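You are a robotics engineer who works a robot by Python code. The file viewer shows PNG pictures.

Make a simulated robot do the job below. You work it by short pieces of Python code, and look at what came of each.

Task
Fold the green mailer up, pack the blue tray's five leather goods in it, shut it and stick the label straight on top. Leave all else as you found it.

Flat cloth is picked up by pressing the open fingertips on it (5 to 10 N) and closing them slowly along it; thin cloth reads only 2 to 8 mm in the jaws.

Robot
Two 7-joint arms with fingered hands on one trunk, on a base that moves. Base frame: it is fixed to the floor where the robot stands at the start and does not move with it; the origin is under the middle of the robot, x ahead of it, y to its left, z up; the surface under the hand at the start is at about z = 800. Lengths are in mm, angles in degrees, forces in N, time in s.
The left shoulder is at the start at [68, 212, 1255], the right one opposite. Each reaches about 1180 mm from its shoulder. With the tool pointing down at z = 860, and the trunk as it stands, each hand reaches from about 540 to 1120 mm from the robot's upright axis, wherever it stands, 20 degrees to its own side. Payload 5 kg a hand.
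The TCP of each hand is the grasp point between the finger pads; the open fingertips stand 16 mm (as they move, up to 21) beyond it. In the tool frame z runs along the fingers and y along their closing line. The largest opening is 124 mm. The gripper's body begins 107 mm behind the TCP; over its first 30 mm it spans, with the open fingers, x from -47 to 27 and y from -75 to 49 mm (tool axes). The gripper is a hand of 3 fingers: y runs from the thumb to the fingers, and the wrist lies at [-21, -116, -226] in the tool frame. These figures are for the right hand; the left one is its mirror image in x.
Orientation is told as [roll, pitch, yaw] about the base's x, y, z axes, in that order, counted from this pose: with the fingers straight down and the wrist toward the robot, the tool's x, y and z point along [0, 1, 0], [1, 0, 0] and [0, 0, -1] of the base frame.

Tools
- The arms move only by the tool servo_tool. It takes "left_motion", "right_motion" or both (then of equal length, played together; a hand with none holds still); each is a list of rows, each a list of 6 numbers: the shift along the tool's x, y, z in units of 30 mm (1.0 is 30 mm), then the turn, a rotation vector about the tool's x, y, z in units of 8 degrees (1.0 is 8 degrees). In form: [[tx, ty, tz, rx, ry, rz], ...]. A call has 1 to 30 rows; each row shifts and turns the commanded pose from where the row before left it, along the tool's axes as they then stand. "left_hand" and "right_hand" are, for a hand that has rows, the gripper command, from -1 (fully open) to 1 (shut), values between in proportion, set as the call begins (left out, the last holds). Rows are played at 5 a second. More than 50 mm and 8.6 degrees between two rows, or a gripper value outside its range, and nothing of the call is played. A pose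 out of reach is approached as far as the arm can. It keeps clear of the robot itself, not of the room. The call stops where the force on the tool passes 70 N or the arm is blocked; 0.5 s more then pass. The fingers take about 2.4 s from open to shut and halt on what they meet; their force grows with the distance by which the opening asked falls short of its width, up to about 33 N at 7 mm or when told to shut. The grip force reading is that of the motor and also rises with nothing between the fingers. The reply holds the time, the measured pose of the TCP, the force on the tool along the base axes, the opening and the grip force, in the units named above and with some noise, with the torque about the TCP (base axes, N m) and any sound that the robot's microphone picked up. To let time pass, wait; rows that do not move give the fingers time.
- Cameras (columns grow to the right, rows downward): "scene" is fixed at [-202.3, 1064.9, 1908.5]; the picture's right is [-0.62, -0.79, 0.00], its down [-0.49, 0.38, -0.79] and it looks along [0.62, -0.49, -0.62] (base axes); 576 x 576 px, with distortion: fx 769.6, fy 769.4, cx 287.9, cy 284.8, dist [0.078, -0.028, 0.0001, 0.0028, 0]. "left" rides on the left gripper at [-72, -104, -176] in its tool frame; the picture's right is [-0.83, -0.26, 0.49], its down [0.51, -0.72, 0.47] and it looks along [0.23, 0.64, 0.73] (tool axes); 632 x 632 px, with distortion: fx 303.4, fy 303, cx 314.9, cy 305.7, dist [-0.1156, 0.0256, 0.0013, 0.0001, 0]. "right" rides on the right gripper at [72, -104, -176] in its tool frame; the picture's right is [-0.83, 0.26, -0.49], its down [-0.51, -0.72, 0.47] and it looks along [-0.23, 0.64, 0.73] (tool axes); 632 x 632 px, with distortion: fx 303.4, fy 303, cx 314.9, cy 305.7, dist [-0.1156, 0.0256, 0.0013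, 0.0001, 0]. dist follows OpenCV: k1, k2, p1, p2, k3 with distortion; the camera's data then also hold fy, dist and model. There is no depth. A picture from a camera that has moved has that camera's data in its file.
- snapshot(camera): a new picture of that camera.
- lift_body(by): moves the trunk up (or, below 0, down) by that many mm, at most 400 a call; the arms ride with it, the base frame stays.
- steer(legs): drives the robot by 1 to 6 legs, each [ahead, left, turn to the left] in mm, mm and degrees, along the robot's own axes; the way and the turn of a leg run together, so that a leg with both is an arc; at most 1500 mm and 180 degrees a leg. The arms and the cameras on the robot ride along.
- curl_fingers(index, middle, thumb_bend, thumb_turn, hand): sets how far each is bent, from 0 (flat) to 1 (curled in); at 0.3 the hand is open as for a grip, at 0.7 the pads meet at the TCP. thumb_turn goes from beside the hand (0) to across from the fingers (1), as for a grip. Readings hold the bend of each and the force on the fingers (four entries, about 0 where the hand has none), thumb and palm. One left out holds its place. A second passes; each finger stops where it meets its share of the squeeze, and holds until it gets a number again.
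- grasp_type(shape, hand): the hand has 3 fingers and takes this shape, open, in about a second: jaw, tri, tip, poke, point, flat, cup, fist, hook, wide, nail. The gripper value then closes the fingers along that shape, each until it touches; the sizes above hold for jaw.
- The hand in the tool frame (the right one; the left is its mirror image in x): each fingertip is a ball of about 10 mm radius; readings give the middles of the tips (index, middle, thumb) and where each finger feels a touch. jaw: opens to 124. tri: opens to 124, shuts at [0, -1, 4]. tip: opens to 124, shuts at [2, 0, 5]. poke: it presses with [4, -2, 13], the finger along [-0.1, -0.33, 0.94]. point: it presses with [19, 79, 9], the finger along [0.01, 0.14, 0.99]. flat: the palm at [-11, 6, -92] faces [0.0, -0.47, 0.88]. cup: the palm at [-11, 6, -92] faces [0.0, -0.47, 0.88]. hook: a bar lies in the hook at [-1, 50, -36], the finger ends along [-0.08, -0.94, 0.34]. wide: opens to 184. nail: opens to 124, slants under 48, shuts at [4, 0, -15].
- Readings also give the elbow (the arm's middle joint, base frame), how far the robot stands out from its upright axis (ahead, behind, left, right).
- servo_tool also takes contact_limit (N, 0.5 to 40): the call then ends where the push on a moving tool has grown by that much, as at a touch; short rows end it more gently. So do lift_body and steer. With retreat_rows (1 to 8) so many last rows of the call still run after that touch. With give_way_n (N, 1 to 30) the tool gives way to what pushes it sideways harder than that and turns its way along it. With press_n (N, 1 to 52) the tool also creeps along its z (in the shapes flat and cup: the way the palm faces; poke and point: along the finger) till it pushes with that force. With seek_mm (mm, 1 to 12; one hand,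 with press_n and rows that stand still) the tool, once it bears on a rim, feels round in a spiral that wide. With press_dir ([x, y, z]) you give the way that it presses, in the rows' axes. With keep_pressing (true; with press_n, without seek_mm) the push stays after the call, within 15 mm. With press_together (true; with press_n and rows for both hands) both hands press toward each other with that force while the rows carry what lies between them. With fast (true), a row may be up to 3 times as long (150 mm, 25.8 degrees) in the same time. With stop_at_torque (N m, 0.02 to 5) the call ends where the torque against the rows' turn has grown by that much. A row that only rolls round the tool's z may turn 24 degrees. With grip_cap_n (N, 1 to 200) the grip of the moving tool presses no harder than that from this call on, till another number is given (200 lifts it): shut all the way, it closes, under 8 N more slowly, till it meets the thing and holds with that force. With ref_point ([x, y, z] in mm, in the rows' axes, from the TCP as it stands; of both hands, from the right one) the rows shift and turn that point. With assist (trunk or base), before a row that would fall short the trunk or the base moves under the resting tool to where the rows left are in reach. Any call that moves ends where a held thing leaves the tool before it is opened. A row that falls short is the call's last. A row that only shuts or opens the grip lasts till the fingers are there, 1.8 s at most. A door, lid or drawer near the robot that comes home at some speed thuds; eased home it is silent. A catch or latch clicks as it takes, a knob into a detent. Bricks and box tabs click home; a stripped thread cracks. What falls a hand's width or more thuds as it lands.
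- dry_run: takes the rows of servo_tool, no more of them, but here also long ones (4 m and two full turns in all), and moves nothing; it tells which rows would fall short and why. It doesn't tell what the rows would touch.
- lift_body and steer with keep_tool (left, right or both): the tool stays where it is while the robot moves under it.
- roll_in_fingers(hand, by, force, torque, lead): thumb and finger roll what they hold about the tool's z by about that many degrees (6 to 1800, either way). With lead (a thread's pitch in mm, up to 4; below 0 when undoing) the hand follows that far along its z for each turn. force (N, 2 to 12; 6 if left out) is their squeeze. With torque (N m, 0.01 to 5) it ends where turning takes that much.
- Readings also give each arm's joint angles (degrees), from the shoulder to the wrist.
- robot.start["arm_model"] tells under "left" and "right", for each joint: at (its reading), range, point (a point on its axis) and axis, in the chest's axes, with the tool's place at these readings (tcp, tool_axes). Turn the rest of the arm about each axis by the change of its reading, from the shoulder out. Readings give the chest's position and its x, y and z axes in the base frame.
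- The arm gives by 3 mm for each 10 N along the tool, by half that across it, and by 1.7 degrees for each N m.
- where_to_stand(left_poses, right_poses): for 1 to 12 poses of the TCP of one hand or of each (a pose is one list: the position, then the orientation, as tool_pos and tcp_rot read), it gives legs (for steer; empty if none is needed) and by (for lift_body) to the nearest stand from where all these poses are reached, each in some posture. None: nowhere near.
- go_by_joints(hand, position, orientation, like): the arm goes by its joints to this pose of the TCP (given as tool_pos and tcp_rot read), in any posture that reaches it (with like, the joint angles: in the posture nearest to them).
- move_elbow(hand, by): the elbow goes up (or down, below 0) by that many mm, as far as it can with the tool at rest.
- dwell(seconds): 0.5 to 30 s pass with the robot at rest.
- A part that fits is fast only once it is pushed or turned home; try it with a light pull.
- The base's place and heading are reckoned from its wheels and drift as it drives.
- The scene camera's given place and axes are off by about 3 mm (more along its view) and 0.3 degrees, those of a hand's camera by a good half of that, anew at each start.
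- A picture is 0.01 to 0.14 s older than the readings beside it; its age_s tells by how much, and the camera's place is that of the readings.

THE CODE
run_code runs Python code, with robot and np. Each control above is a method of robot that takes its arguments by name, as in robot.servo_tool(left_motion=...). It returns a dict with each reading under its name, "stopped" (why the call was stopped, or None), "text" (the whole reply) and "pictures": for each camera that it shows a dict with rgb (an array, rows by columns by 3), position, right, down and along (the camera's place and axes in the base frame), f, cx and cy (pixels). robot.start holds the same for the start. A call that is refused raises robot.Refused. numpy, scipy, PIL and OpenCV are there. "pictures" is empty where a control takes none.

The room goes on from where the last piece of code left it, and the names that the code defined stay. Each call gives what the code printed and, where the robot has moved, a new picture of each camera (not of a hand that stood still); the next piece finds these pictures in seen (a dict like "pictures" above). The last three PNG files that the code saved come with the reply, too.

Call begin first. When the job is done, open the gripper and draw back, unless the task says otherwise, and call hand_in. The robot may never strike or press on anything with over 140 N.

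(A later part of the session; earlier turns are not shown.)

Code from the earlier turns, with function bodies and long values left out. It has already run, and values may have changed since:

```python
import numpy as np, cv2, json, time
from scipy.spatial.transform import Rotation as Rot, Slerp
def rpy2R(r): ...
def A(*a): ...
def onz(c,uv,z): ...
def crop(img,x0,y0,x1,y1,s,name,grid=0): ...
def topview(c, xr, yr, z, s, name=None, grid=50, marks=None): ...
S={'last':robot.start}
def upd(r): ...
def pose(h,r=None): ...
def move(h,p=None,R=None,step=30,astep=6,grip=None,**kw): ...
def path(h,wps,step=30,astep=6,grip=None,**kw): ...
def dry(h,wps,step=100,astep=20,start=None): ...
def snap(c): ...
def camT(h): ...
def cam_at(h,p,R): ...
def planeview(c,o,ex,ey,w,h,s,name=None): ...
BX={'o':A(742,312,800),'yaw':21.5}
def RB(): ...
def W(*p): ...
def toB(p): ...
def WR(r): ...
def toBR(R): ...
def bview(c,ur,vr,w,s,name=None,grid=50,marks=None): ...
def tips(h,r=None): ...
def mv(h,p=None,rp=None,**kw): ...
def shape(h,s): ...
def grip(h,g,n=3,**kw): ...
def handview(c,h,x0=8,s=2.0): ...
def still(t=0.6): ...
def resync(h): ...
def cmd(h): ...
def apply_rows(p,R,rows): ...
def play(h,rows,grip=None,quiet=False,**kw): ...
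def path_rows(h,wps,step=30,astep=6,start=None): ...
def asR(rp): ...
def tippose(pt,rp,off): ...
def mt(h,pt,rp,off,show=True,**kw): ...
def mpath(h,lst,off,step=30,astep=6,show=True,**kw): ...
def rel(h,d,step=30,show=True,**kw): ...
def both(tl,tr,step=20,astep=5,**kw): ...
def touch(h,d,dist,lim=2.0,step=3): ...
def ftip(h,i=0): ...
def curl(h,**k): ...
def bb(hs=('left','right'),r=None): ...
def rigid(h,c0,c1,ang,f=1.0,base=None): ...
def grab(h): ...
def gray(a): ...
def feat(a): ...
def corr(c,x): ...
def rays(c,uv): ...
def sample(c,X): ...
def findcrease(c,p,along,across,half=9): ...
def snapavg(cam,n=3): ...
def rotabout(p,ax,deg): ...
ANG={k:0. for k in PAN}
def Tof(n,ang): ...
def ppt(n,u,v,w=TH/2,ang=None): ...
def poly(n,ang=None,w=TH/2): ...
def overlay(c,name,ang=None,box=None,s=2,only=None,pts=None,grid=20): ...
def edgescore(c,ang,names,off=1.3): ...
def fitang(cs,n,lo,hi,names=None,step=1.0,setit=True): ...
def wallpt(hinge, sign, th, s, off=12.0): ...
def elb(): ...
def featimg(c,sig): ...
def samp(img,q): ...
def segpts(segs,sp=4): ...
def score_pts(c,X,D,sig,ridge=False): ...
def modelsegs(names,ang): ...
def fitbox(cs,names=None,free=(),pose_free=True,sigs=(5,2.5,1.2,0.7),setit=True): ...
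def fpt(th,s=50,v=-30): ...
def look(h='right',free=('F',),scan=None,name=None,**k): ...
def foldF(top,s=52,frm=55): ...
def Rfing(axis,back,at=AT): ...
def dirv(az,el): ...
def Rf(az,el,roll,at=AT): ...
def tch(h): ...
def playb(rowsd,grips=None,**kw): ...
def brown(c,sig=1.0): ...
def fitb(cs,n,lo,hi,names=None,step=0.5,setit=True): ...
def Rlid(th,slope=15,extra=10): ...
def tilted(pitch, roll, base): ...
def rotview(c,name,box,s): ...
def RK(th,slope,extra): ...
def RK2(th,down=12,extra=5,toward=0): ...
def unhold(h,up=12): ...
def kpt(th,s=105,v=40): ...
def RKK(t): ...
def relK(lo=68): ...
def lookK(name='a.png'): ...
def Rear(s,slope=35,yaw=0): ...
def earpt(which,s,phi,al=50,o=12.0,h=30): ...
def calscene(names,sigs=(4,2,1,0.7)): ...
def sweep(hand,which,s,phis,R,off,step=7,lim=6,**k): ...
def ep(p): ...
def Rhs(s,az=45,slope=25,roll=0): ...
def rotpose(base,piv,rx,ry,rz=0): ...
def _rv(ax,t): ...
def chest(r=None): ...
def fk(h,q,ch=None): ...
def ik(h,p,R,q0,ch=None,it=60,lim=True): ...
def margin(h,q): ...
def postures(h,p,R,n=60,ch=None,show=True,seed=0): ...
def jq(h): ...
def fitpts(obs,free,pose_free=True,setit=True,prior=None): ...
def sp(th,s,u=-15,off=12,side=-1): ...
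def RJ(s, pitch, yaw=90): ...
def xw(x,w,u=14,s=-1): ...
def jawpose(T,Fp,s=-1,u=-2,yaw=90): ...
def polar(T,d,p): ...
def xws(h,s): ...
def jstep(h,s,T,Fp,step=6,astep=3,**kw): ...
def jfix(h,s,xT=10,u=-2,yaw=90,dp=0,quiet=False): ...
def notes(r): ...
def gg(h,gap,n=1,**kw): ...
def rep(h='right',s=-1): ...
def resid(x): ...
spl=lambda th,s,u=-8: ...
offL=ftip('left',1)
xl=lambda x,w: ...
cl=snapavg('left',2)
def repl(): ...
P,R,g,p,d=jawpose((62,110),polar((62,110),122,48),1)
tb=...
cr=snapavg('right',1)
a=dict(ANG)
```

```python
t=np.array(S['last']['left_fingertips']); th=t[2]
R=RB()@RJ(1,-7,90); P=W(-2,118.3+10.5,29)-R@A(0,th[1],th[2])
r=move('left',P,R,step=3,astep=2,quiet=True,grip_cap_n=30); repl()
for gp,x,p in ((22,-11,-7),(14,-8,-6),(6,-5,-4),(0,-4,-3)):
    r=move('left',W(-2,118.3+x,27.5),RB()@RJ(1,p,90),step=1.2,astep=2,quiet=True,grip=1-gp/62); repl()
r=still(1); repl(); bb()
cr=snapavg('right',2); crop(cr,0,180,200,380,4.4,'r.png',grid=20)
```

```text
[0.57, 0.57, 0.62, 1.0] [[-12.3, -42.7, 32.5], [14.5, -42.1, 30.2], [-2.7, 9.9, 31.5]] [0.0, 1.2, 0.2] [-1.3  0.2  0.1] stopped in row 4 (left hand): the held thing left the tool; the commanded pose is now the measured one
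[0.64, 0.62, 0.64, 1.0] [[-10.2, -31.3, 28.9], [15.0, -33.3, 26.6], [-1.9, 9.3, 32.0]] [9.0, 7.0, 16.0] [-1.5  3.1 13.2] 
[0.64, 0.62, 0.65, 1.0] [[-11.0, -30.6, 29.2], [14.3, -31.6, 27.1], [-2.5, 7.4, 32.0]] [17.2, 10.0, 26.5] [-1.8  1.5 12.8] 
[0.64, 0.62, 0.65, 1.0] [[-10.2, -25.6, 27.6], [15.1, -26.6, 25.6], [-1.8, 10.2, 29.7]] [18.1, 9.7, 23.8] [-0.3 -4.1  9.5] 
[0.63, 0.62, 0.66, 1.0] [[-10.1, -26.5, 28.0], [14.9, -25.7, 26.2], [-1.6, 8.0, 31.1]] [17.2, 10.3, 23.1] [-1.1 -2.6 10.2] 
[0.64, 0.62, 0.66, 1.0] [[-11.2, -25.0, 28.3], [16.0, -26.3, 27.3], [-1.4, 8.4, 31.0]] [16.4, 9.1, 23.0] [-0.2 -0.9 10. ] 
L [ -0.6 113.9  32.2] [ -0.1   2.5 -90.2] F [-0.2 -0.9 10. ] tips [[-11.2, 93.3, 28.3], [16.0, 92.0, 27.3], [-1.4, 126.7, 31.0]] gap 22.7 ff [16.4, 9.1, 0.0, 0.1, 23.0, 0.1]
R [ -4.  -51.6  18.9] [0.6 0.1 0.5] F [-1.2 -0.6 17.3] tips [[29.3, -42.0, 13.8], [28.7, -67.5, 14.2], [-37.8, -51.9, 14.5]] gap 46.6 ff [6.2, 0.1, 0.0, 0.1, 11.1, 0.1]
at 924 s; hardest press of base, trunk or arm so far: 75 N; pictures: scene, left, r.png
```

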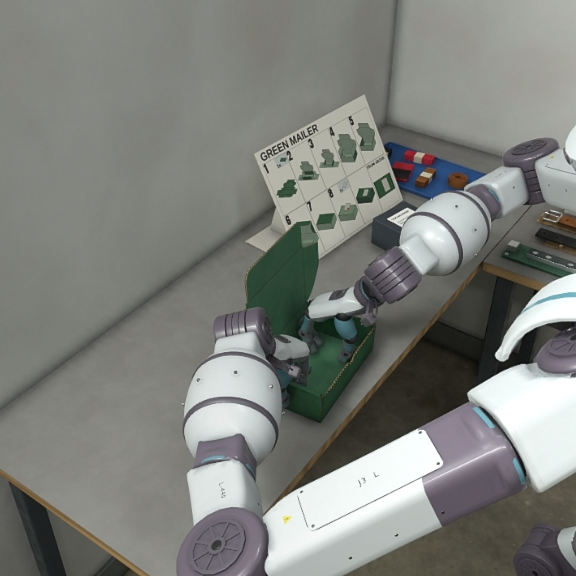

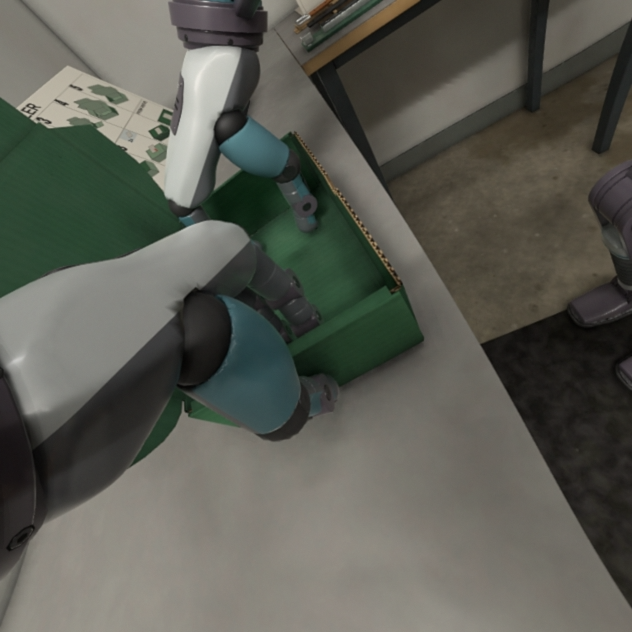

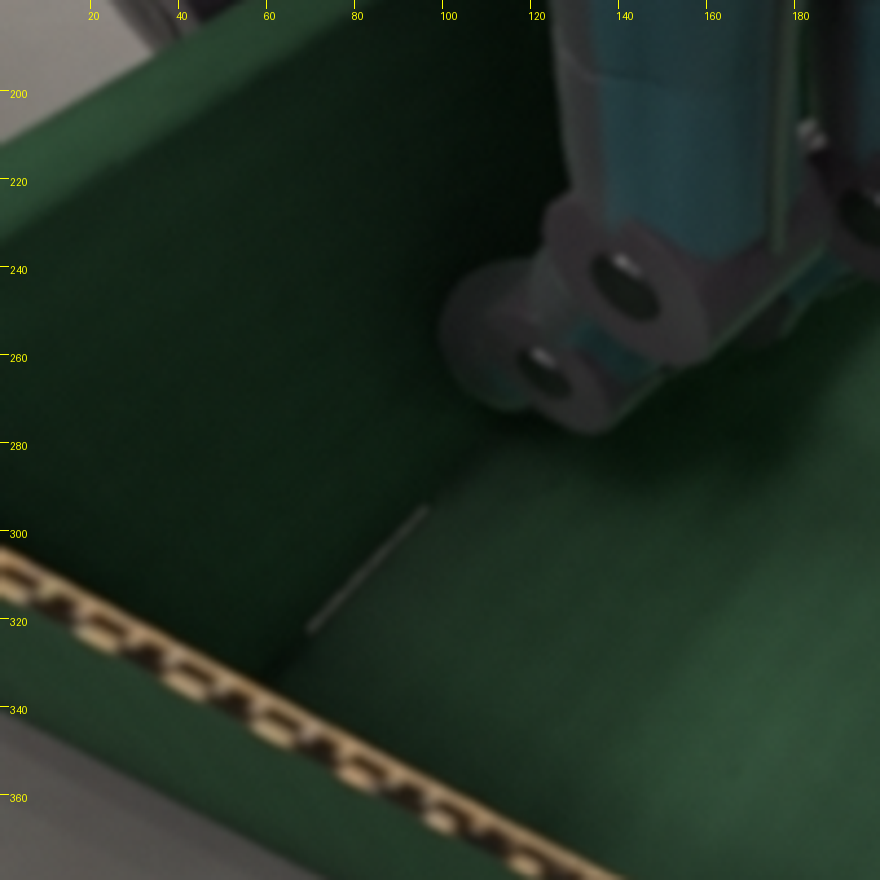

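```python
for k in range(6):
    r=rel('left',(0,0,1.5),step=1.5,show=False); repl()
    if (A(r['left_ft_force'])@RB())[2]<0 or 'click' in r['text']: break
r=still(1); repl(); bb()
cr=snapavg('right',2); crop(cr,0,180,200,380,4.4,'r.png',grid=20)
```

```text
[0.65, 0.63, 0.66, 1.0] [[-11.0, -23.1, 27.0], [16.5, -24.0, 26.4], [-2.2, 8.8, 31.0]] [14.3, 8.0, 22.0] [0.2 1.3 6.1] 
[0.65, 0.63, 0.66, 1.0] [[-11.1, -22.6, 26.9], [15.7, -22.6, 26.1], [-3.1, 8.0, 30.8]] [13.7, 7.5, 20.4] [0.5 0.7 4.5] 
[0.69, 0.66, 0.67, 1.0] [[-9.5, -16.4, 28.2], [17.2, -17.2, 25.9], [-1.2, 7.5, 30.1]] [11.6, 4.6, 21.3] [0.6 5.  1.2] 
  NOTE: heard: click, click
[0.69, 0.66, 0.68, 1.0] [[-9.9, -16.7, 26.7], [15.4, -16.8, 26.3], [-1.5, 7.1, 30.6]] [11.7, 6.7, 23.5] [-2.   4.8  1.6] 
L [ -0.4 117.4  31.3] [ -0.2   3.1 -90. ] F [-2.   4.8  1.6] tips [[-9.9, 101.6, 26.7], [15.4, 101.5, 26.3], [-1.5, 125.4, 30.6]] gap 14.2 ff [11.7, 6.7, 0.0, 0.0, 23.5, 0.1]
R [ -3.8 -51.5  18.9] [0.4 0.  0.4] F [ 0.  -2.3 18.8] tips [[29.6, -42.9, 14.5], [28.9, -67.5, 14.3], [-38.4, -53.0, 15.1]] gap 44.0 ff [7.3, 0.0, 0.0, 0.0, 11.5, 0.1]
at 928 s; hardest press of base, trunk or arm so far: 75 N; pictures: scene, left, r.png
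```

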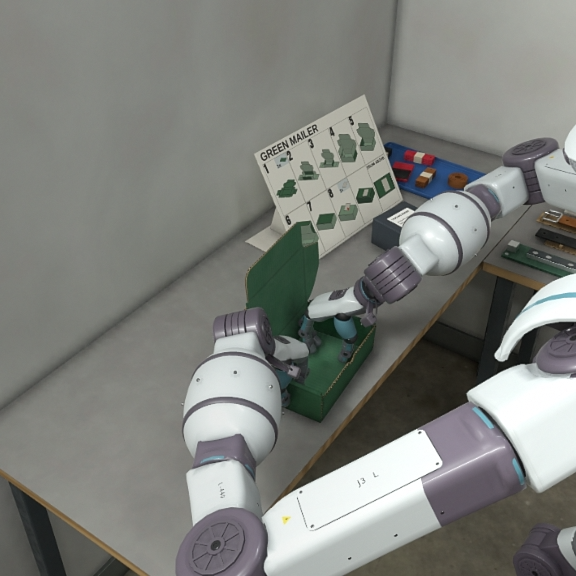

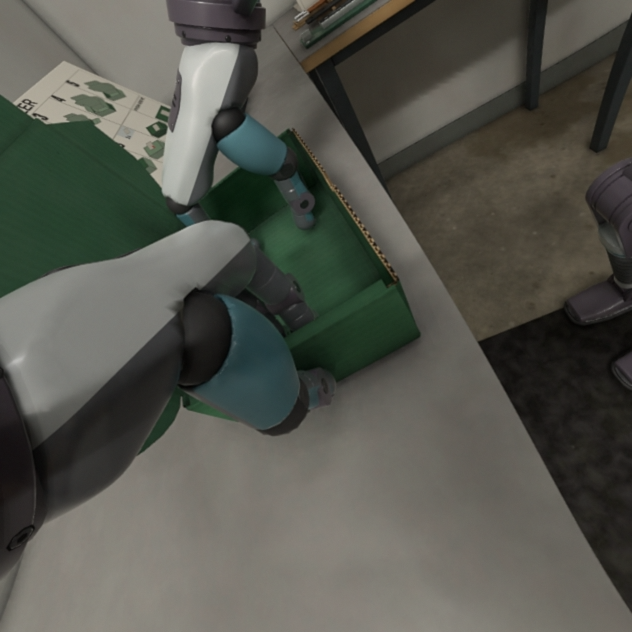

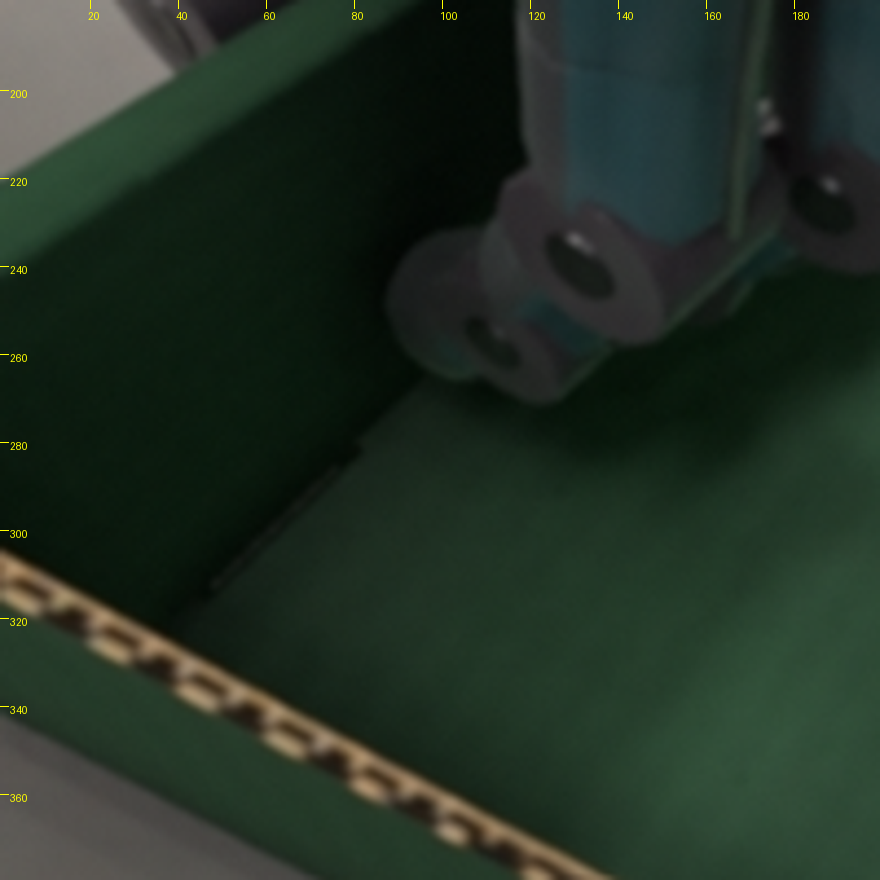

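```python
gg('left',50,n=4); repl(); resync('left')
rel('left',(0,0,100),step=15,show=False)
mv('left',(-30,260,170),RJ(1,0,60),step=25)
unhold('right'); mv('right',(-10,-55,135),(0,0,0),step=20)
mv('right',(-40,-120,170),(0,0,0),step=20)
cl=snapavg('left',2); cr=snapavg('right',2); cs=snapavg('scene',2)
ANG.update(SL=90,rL=90,IL=90,eKL=90,eFL=90)
fitbox([cl,cr],['base','F','K','lid','tuck','wL','wR','SL','SR'],free=['F','K','lid'],sigs=(1.2,0.7))
overlay(cr,'r.png',s=1.4); crop(cs,200,200,420,440,4,'s.png'); print(BX)
```

```text
NOTE: heard: click, click
[0.54, 0.54, 0.53, 1.0] [[-10.2, -36.7, 25.0], [14.7, -34.6, 26.0], [0.3, 34.8, 31.0]] [0.0, 0.0, 0.0] [ 0.  -0.8  0.8] 
  NOTE: heard: click, click
L [-31.  259.4 169.6] [  0.2  -0.4 -59.9] F [ 0.6 -0.4 -0.1] tips [[-21.0, 223.8, 165.0], [-0.6, 238.2, 166.1], [-48.9, 290.3, 165.8]] gap 50.7 ff [0.1, 0.1, 0.0, 0.0, 0.0, 0.1]
  (resync right 7.1 0.4 )
R [ -7.3 -54.2 132.4] [ 0.1 -0.2  0. ] F [ 0.2  0.2 -0.1] tips [[26.3, -45.0, 127.9], [25.3, -70.5, 128.0], [-40.0, -54.7, 128.4]] gap 46.5 ff [0.0, 0.0, 0.0, 0.0, 0.0, 0.1]
R [ -37.5 -119.9  167.4] [0.  0.3 0.1] F [-0.9 -0.1 -0.6] tips [[-4.0, -110.6, 162.6], [-4.9, -136.1, 162.7], [-70.2, -120.5, 163.7]] gap 46.5 ff [0.1, 0.0, 0.1, 0.1, 0.0, 0.0]
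fit (array([ 2.6, -3.7]), np.float64(0.38)) {'F': 86.9, 'K': 87.2, 'lid': -0.9} score 417.8
{'o': array([663.76777607, 322.76796936, 800.        ]), 'yaw': np.float64(22.562024133435703)}
at 939 s; hardest press of base, trunk or arm so far: 75 N; pictures: scene, right, left, r.png, s.png
```

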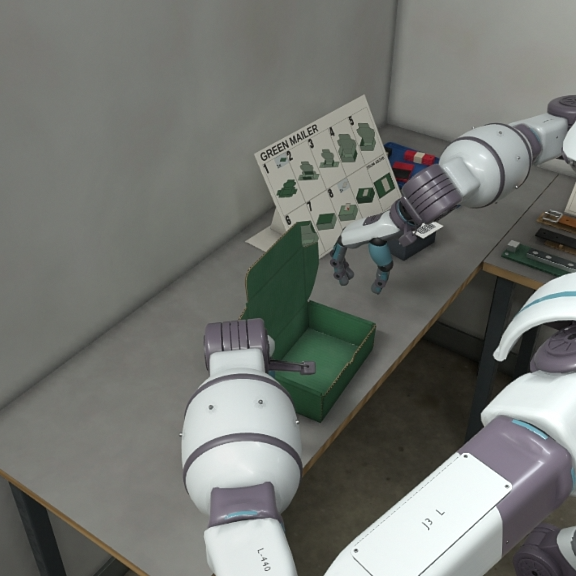

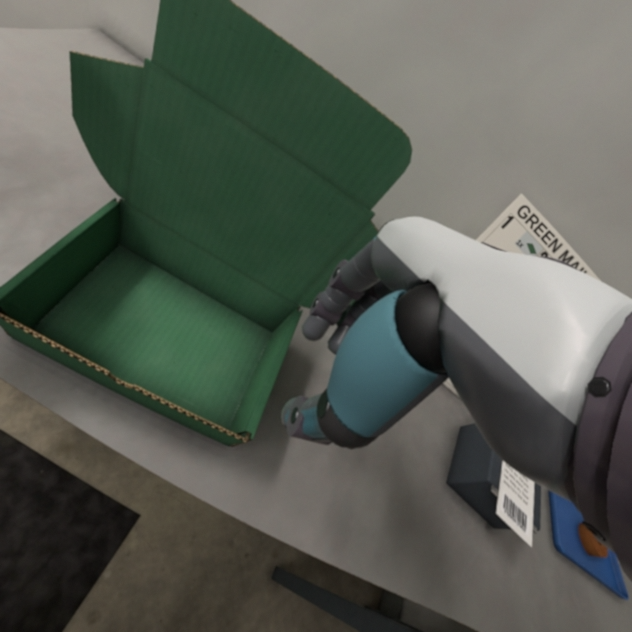

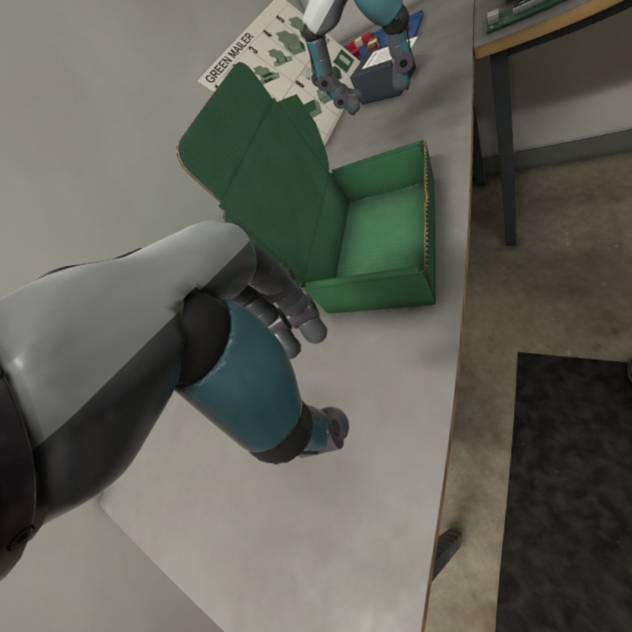

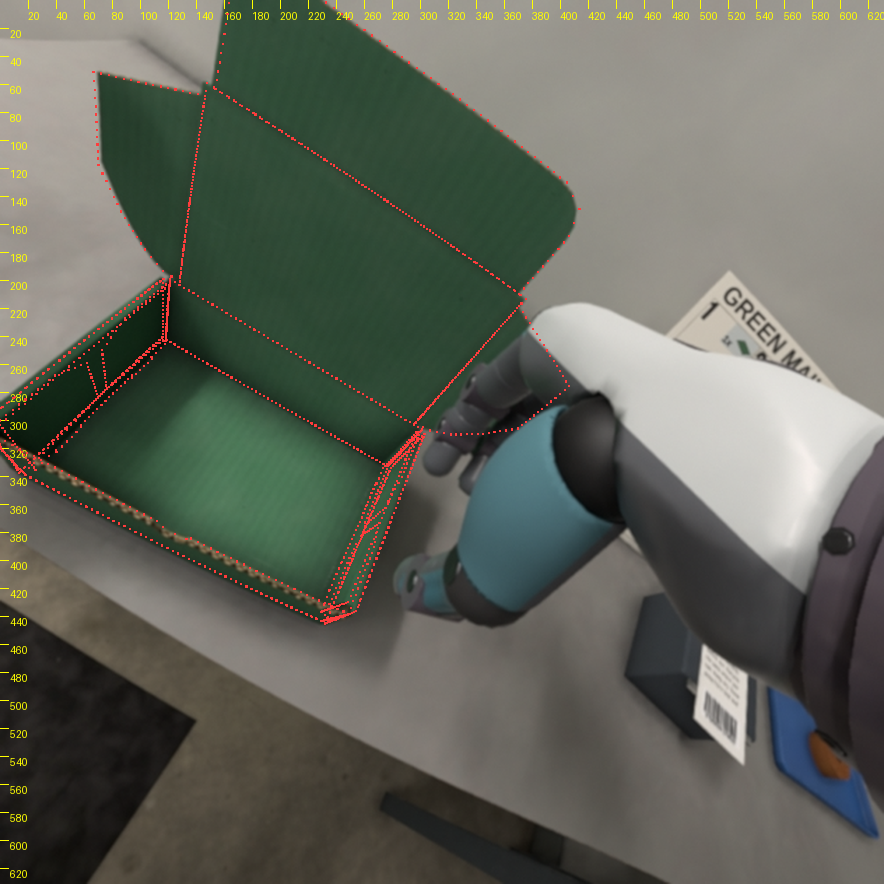

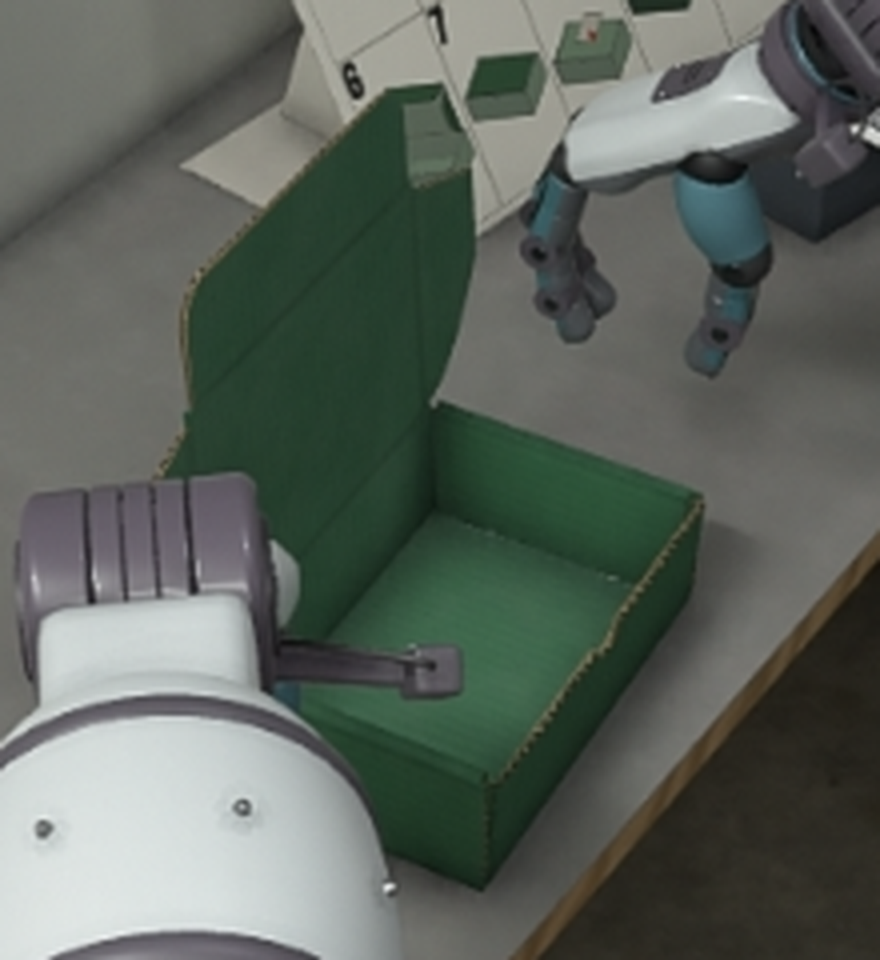

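```python
mv('left',(-60,330,200),RJ(1,0,40),step=25)
mv('right',(-10,-50,100),(0,0,0),step=20)
cr=snapavg('right',4)
def enh(c,box,s,name,gain=2.2,grid=20):
    a=np.clip(255*(c['rgb']/255.*gain)**0.8,0,255).astype(np.uint8); crop(a,*box,s,name,grid=grid)
enh(cr,(20,160,240,380),4,'r.png')
mv('right',(-40,-260,170),(0,0,20),step=25)
mv('left',(-10,50,160),(0,0,0),step=25); mv('left',(-10,50,100),(0,0,0),step=20)
cl=snapavg('left',4); enh(cl,(392,160,612,380),4,'l.png')
```

```text
L [-63.2 328.4 198.7] [  0.   -0.5 -40.2] F [-0.1 -0.7 -0.6] tips [[-41.7, 298.3, 194.2], [-27.4, 318.7, 195.2], [-90.5, 351.4, 194.8]] gap 50.7 ff [0.0, 0.0, 0.0, 0.0, 0.1, 0.1]
R [ -9.4 -49.1  97.9] [-0.3  0.4  0.1] F [ 0.6 -0.  -0.4] tips [[24.1, -39.9, 93.0], [23.2, -65.4, 93.3], [-42.2, -49.7, 94.2]] gap 46.5 ff [0.0, 0.0, 0.0, 0.0, 0.0, 0.1]
R [ -36.8 -260.8  168.6] [-0.4  0.  20.2] F [0.2 0.4 0.1] tips [[-8.5, -240.6, 163.9], [-0.6, -264.8, 164.2], [-67.3, -272.6, 164.7]] gap 46.5 ff [0.0, 0.1, 0.1, 0.0, 0.0, 0.0]
L [-10.1  48.5 161.1] [-0.3 -0.4  0.1] F [-0.3 -0.2  0.3] tips [[25.7, 39.4, 156.6], [23.5, 64.3, 157.5], [-45.8, 48.4, 157.3]] gap 50.7 ff [0.1, 0.1, 0.0, 0.1, 0.0, 0.0]
L [-11.   48.8 101. ] [-0.2 -0.4  0.1] F [-0.3 -0.6  0.1] tips [[24.9, 39.7, 96.5], [22.6, 64.6, 97.4], [-46.7, 48.7, 97.2]] gap 50.7 ff [0.0, 0.0, 0.0, 0.0, 0.0, 0.0]
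at 949 s; hardest press of base, trunk or arm so far: 75 N; pictures: scene, right, left, r.png, l.png
```

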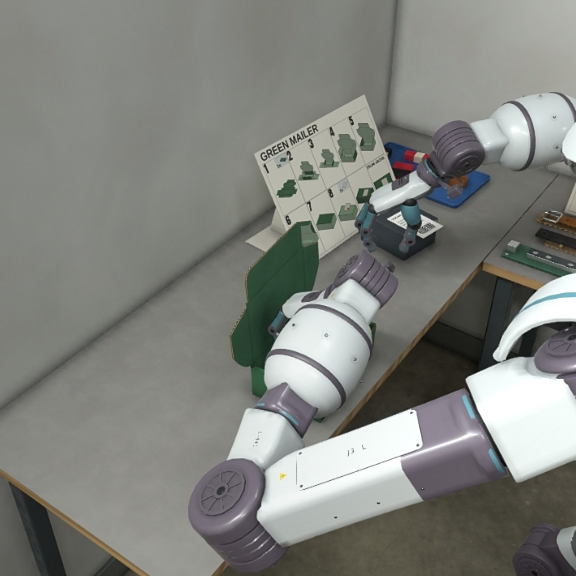

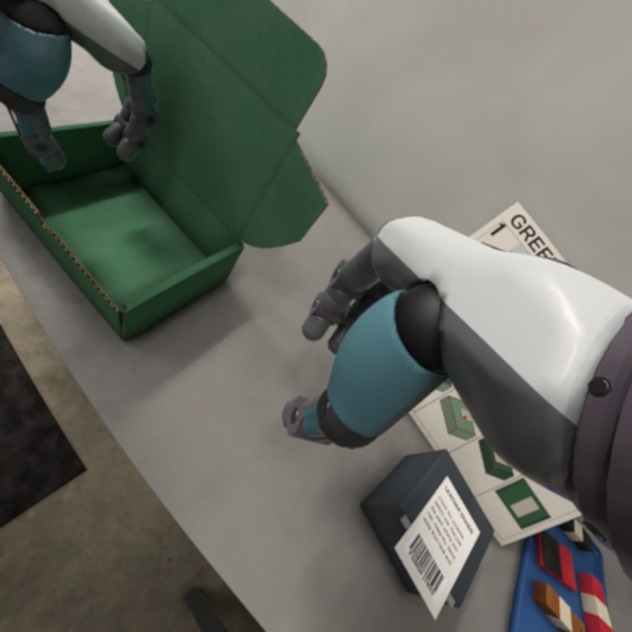

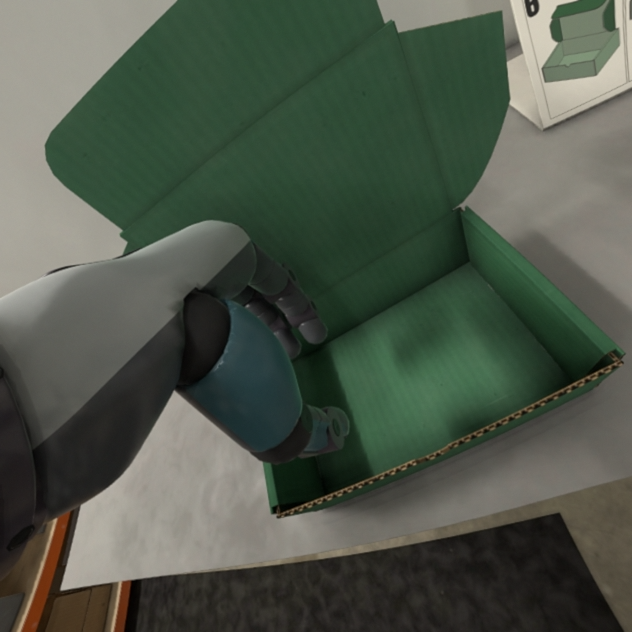

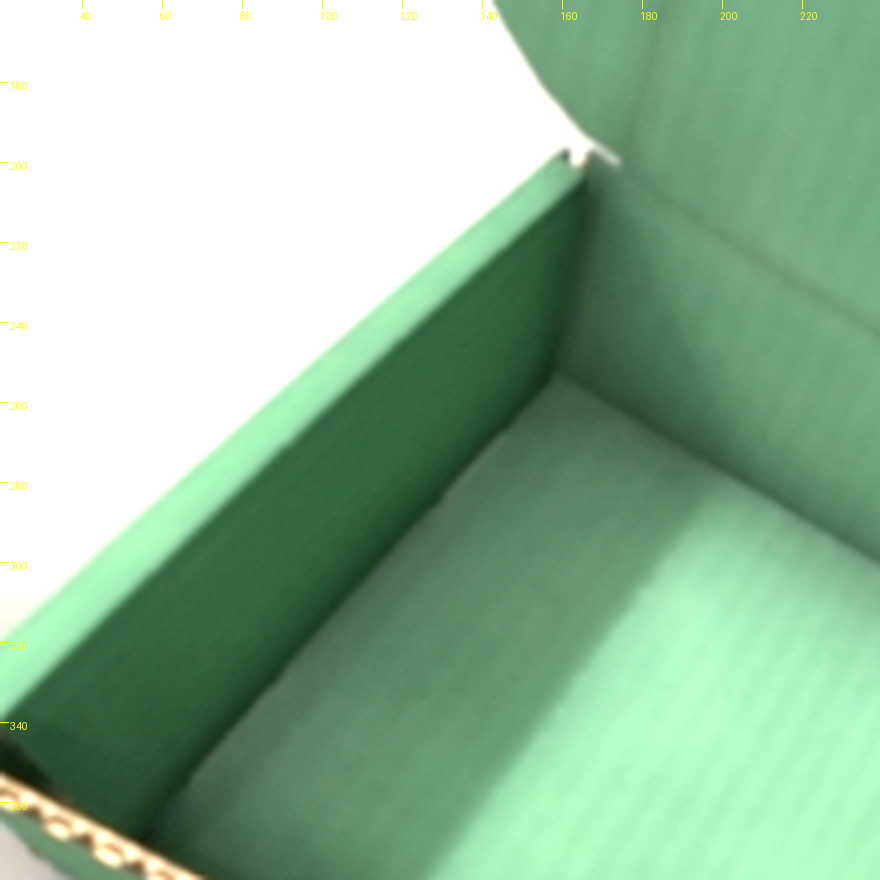

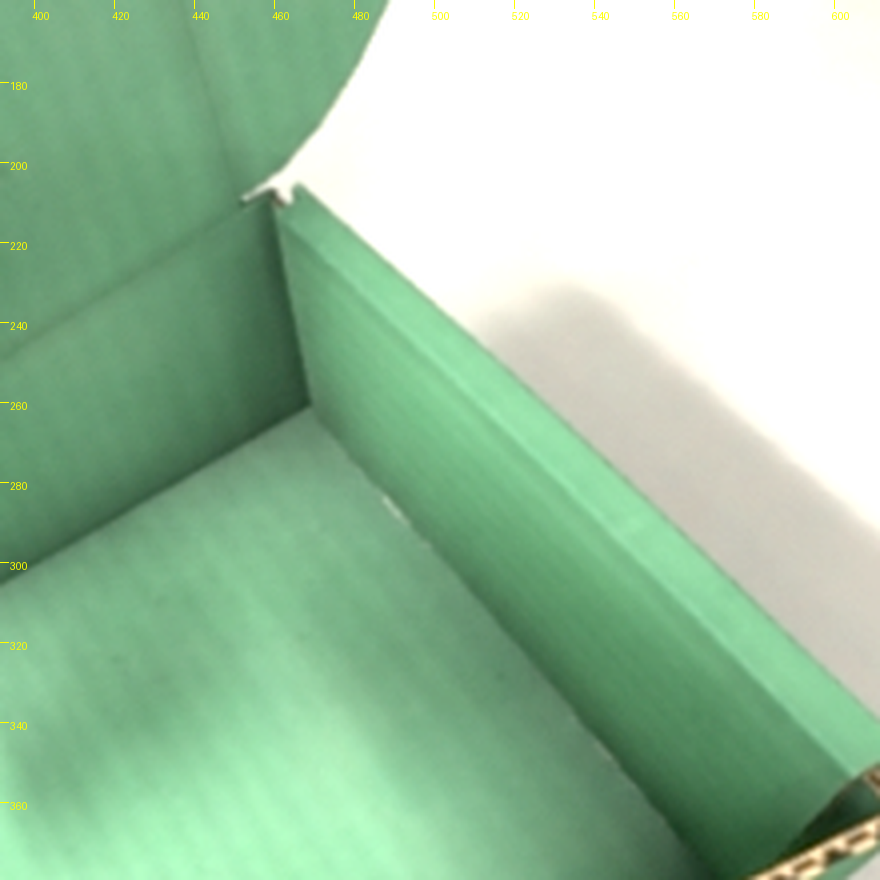

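```python
mv('left',(-20,60,170),(0,0,0),step=25)
mv('left',(-90,280,230),RJ(1,15,75),step=25)
cl=snapavg('left',3); crop(cl,200,0,632,300,2.2,'l.png',grid=20)
cl_a=cl
mv('left',(-90,280,380),RJ(1,25,75),step=25)
cl=snapavg('left',3); crop(cl,200,0,632,400,2.2,'l2.png',grid=20)
goods={'belt':(985,-450),'brown':(1058,-400),'wallet':(1125,-375),'red':(1150,-465),'black':(1222,-390)}
ps=[[x,y,825,0,0,-10] for x,y in goods.values()]
print(robot.where_to_stand(right_poses=ps)['text'])
print(robot.where_to_stand(right_poses=ps+[[float(v) for v in W(10,-40,30)]+[0,0,22],[float(v) for v in W(10,40,130)]+[0,0,22]])['text'])
```

```text
L [-21.8  57.9 170.3] [-0.3 -0.4  0.1] F [ 0.1 -0.8  0.2] tips [[14.0, 48.8, 165.8], [11.8, 73.7, 166.7], [-57.5, 57.8, 166.5]] gap 50.7 ff [0.1, 0.0, 0.0, 0.1, 0.1, 0.0]
L [-91.4 279.1 231. ] [  0.4 -15.3 -75.2] F [-0.  -0.3  0. ] tips [[-91.0, 242.2, 235.8], [-67.6, 250.9, 236.3], [-99.9, 311.5, 218.1]] gap 50.7 ff [0.1, 0.1, 0.0, 0.0, 0.0, 0.0]
L [-92.8 276.8 379.1] [  0.1 -25.3 -75. ] F [0.2 0.7 0.2] tips [[-92.7, 241.2, 390.0], [-69.3, 250.0, 390.0], [-100.7, 306.5, 360.6]] gap 50.7 ff [0.0, 0.0, 0.0, 0.0, 0.0, 0.1]
legs: [[225.0, -150.0, 0.0]]
by: 0.0
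legs: [[225.0, -150.0, 0.0]]
by: 0.0
at 955 s; hardest press of base, trunk or arm so far: 75 N; pictures: scene, left, l.png, l2.png
```

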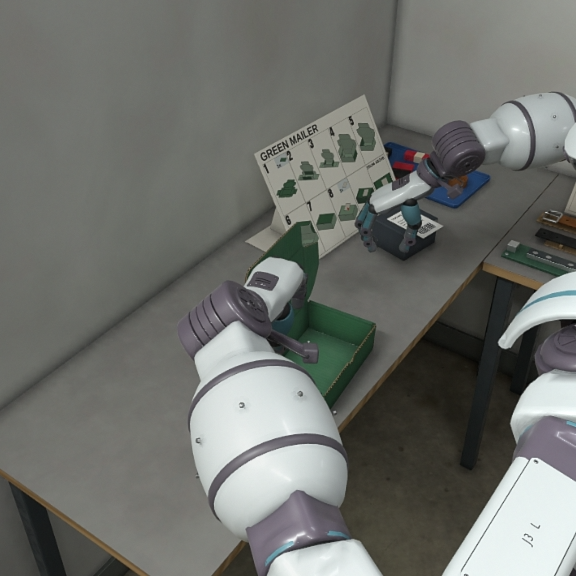

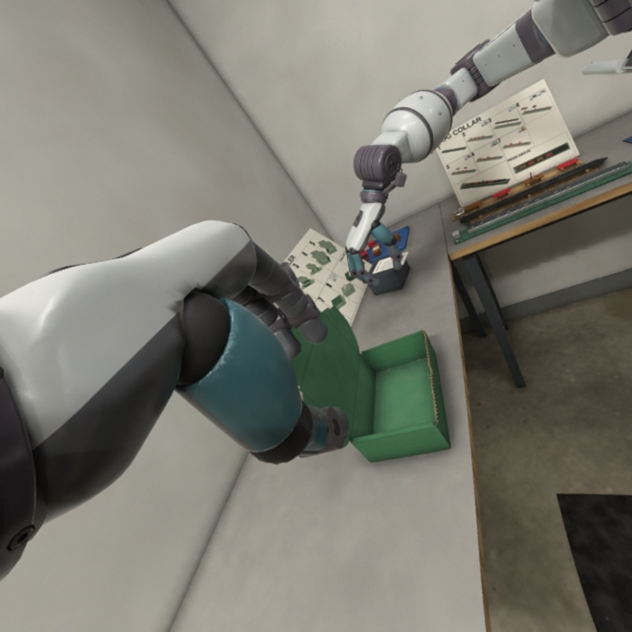

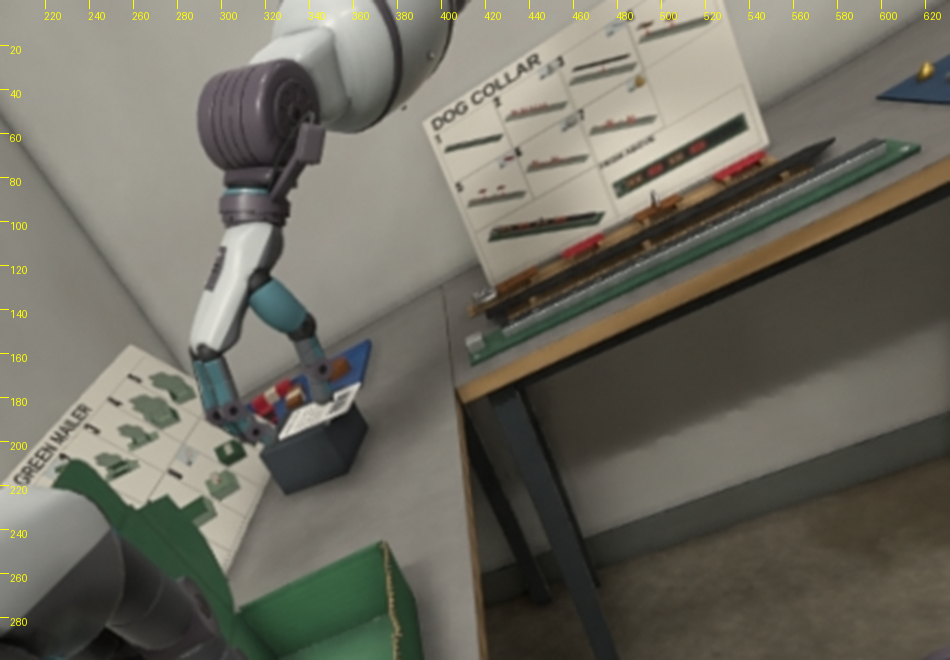

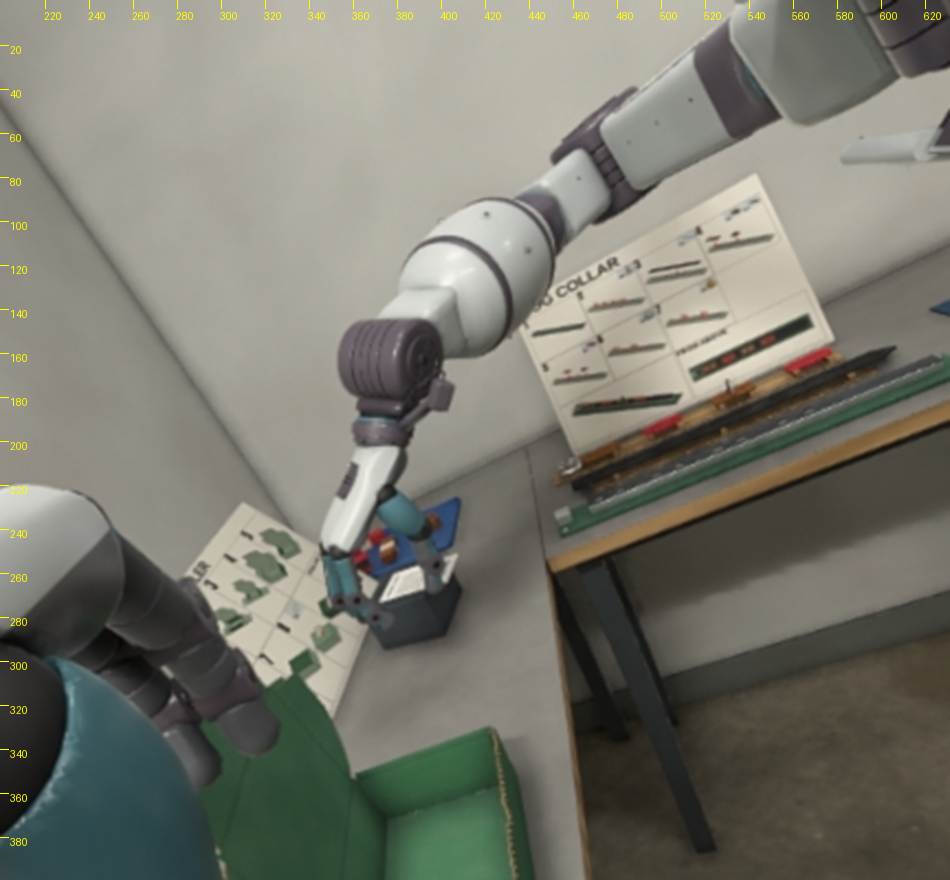

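```python
print('dog card bottom',onz(cl,(463,207),800).round(),onz(cl,(579,154),800).round(),'side edge',onz(cl,(451,254),800).round(),onz(cl,(630,184),800).round())
def rob(r=None): return A((r or S['last'])['robot x, y, heading'])
def chest_at(x,y,hd,dz=0):
    x0,y0,h0=rob(); t,R=chest(); Rz=Rot.from_euler('z',hd-h0,degrees=True).as_matrix()
    return A(x,y,dz)+Rz@(t-A(x0,y0,0)),Rz@R
def best(h,p,R,ch):
    out=postures(h,p,R,n=14,ch=ch,show=False)
    if not out: return None
    q=max(out,key=lambda q:margin(h,q)); return round(margin(h,q)),int(q[3]),fk(h,q,ch)[2][3].round().tolist()
for st in ((255,35,2),(240,30,10),(260,20,-5),(280,60,0)):
    ch=chest_at(*st); print(st)
    print('  black',best('right',A(1222,-390,825),rpy2R([0,0,10]),ch),'red',best('right',A(1150,-465,825),rpy2R([0,0,-80]),ch),best('right',A(1150,-465,825),rpy2R([0,0,100]),ch))
    print('  box',best('right',W(10,50,30),WR([0,0,0]),ch),best('right',W(10,50,30),WR([0,0,90]),ch),best('right',W(10,-50,140),WR([0,0,0]),ch))
```

```text
dog card bottom [ 708. -575.  800.] [ 311. -700.  800.] side edge [ 688. -231.  800.] [ 225. -365.  800.]
(255, 35, 2)
  black (20, 55, [716.0, -463.0, 1247.0]) red (20, 62, [719.0, -158.0, 977.0]) None
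  box (16, 112, [776.0, -71.0, 1113.0]) (1, 103, [753.0, 2.0, 1403.0]) (11, 126, [775.0, -178.0, 1077.0])
(240, 30, 10)
  black (27, 58, [712.0, -476.0, 1236.0]) red (26, 65, [725.0, -151.0, 966.0]) None
  box (20, 114, [797.0, -52.0, 1147.0]) (8, 105, [762.0, 13.0, 1411.0]) (5, 128, [759.0, -167.0, 1017.0])
(260, 20, -5)
  black (22, 51, [711.0, -461.0, 1237.0]) red (18, 57, [725.0, -438.0, 1256.0]) None
  box (9, 108, [749.0, -88.0, 1099.0]) (0, 98, [741.0, -26.0, 1381.0]) (12, 121, [752.0, -187.0, 1073.0])
(280, 60, 0)
  black (18, 58, [720.0, -458.0, 1255.0]) red (21, 65, [725.0, -153.0, 961.0]) None
  box (15, 116, [791.0, -65.0, 1094.0]) (0, 107, [779.0, 3.0, 1401.0]) (4, 130, [758.0, -164.0, 1008.0])
at 955 s; hardest press of base, trunk or arm so far: 75 N; pictures: none, as the robot has not moved
```

```python
src='''
def rob(r=None): return A((r or S['last'])['robot x, y, heading'])
def RW(x,y,z):
    x0,y0,h0=rob(); return A(x0,y0,0)+Rot.from_euler('z',h0,degrees=True).apply(A(x,y,z))
def drive(x,y,hd,**kw):
    x0,y0,h0=rob(); dh=hd-h0; legs=[]
    d=Rot.from_euler('z',-h0,degrees=True).apply(A(x-x0,y-y0,0))
    if np.hypot(d[0],d[1])>3: legs.append([float(d[0]),float(d[1]),0.])
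    if abs(dh)>0.5: legs.append([0.,0.,float(dh)])
    r=upd(robot.steer(legs=legs,**kw)); resync('left'); resync('right'); print('robot',rob(),r['stopped']); notes(r); return r
def ww(hs=('left','right')):
    r=S['last']
    if isinstance(hs,str): hs=(hs,)
    for h in hs: print(h[0].upper(),r[h+'_tool_pos'],r[h+'_tcp_rot'],'F',r[h+'_ft_force'],'gap',r[h+'_finger_gap'],'ff',[r[h+'_finger forces'][i] for i in (0,1,4)],'elbow',r[h+'_elbow'],'j',np.round(r[h+'_joint angles']).astype(int).tolist())
    if r['stopped']: print('  STOPPED:',r['stopped'][:170])
    notes(r)
def mw(h,p=None,rp=None,**kw):
    R=None if rp is None else (rp if np.shape(rp)==(3,3) else rpy2R(rp)); r=move(h,p,R,quiet=True,**kw); ww(h); return r
'''
open('h16.py','w').write(src); exec(src)
mw('left',RW(330,600,1150),[0,0,16.3+5],step=30)
mw('right',RW(560,-230,1080),[0,0,16.3],step=30)
drive(245,35,8); ww(); print(S['last']['stands out'])
```

```text
L [230.0, 822.2, 1147.5] [-0.1, -0.1, 21.4] F [0.5, 0.7, -0.2] gap 50.7 ff [0.0, 0.0, 0.1] elbow [-276.9, 611.4, 1449.1] j [84, 141, -63, 132, 112, -41, 0]
R [687.7, 95.1, 1079.5] [0.0, 0.0, 16.6] F [0.4, 0.0, 0.9] gap 46.5 ff [0.1, 0.1, 0.1] elbow [522.5, -391.8, 1238.8] j [108, 70, -74, 140, 61, -85, 69]
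robot [244.7  34.7   8. ] None
L [485.5, 675.2, 1148.3] [0.1, -0.1, 13.1] F [0.5, -0.8, 0.1] gap 50.7 ff [0.0, 0.0, 0.0] elbow [-47.8, 544.6, 1448.1] j [85, 140, -63, 132, 111, -42, 1]
R [832.9, -111.0, 1080.0] [0.0, 0.0, 8.2] F [0.7, -0.8, 0.1] gap 46.5 ff [0.0, 0.0, 0.0] elbow [597.0, -566.9, 1240.1] j [108, 70, -73, 140, 61, -85, 69]
[642.0, 306.0, 676.0, 729.0]
at 963 s; hardest press of base, trunk or arm so far: 75 N; pictures: scene, right, left
```

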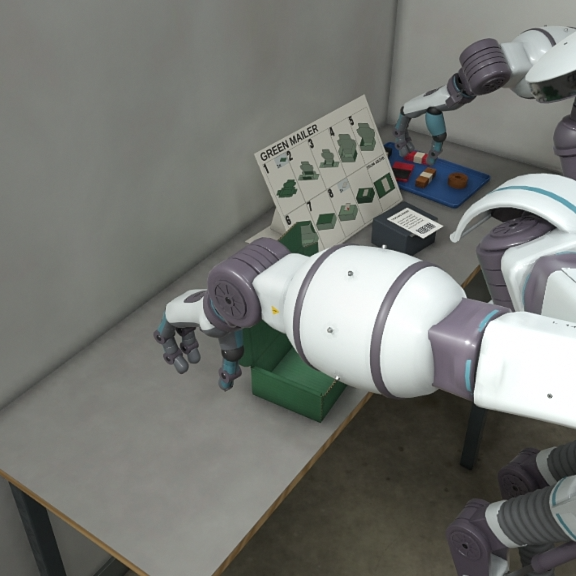

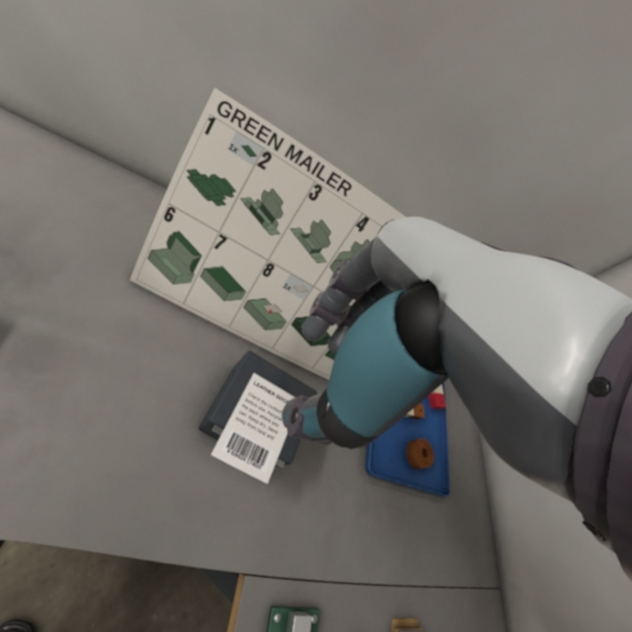

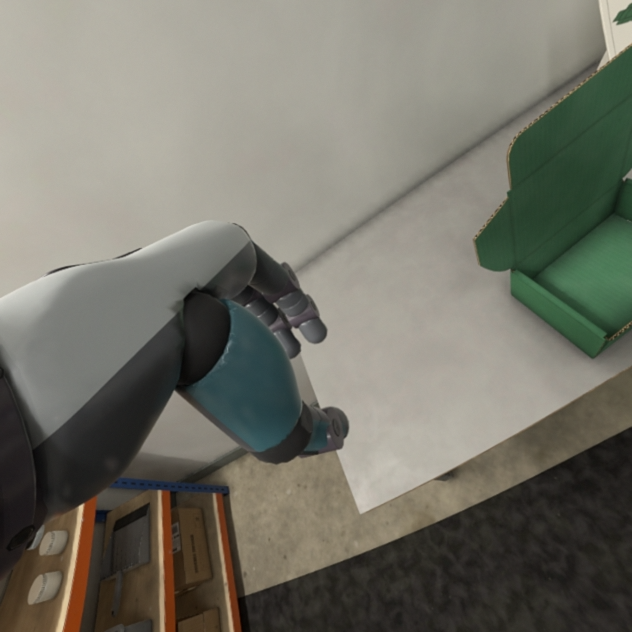

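```python
gg('right',124,n=2,grip_cap_n=20)
r=dry('right',[(A(930,-400,1050),rpy2R([0,0,-10])),(A(1010,-520,990),rpy2R([0,0,-20]))],step=40,astep=8)
mw('right',(930,-400,1050),[0,0,-10],step=30)
mw('right',(1010,-520,990),[0,0,-20],step=25)
c1=snapavg('right',3); crop(c1,0,0,632,632,1.5,'r.png',grid=50)
topview(c1,(880,1300),(-560,-260),815,2.4,'t.png')
```

```text
12 rows: every row is in reach
right fingertips at the last pose, as now bent (base frame): [[1080.0, -536.0, 987.0], [1072.0, -560.0, 986.0], [942.0, -496.0, 988.0]]
R [930.0, -400.6, 1051.5] [0.1, 0.2, -10.0] F [0.3, -1.3, 0.4] gap 115.6 ff [0.0, 0.0, 0.1] elbow [434.3, -633.8, 1258.2] j [98, 91, -70, 119, 64, -67, 51]
R [1010.0, -518.8, 990.9] [0.0, 0.1, -19.9] F [0.0, 0.2, -0.3] gap 115.6 ff [0.0, 0.0, 0.0] elbow [467.9, -626.9, 1237.2] j [93, 86, -70, 100, 61, -60, 49]
at 974 s; hardest press of base, trunk or arm so far: 75 N; pictures: scene, right, r.png, t.png
```

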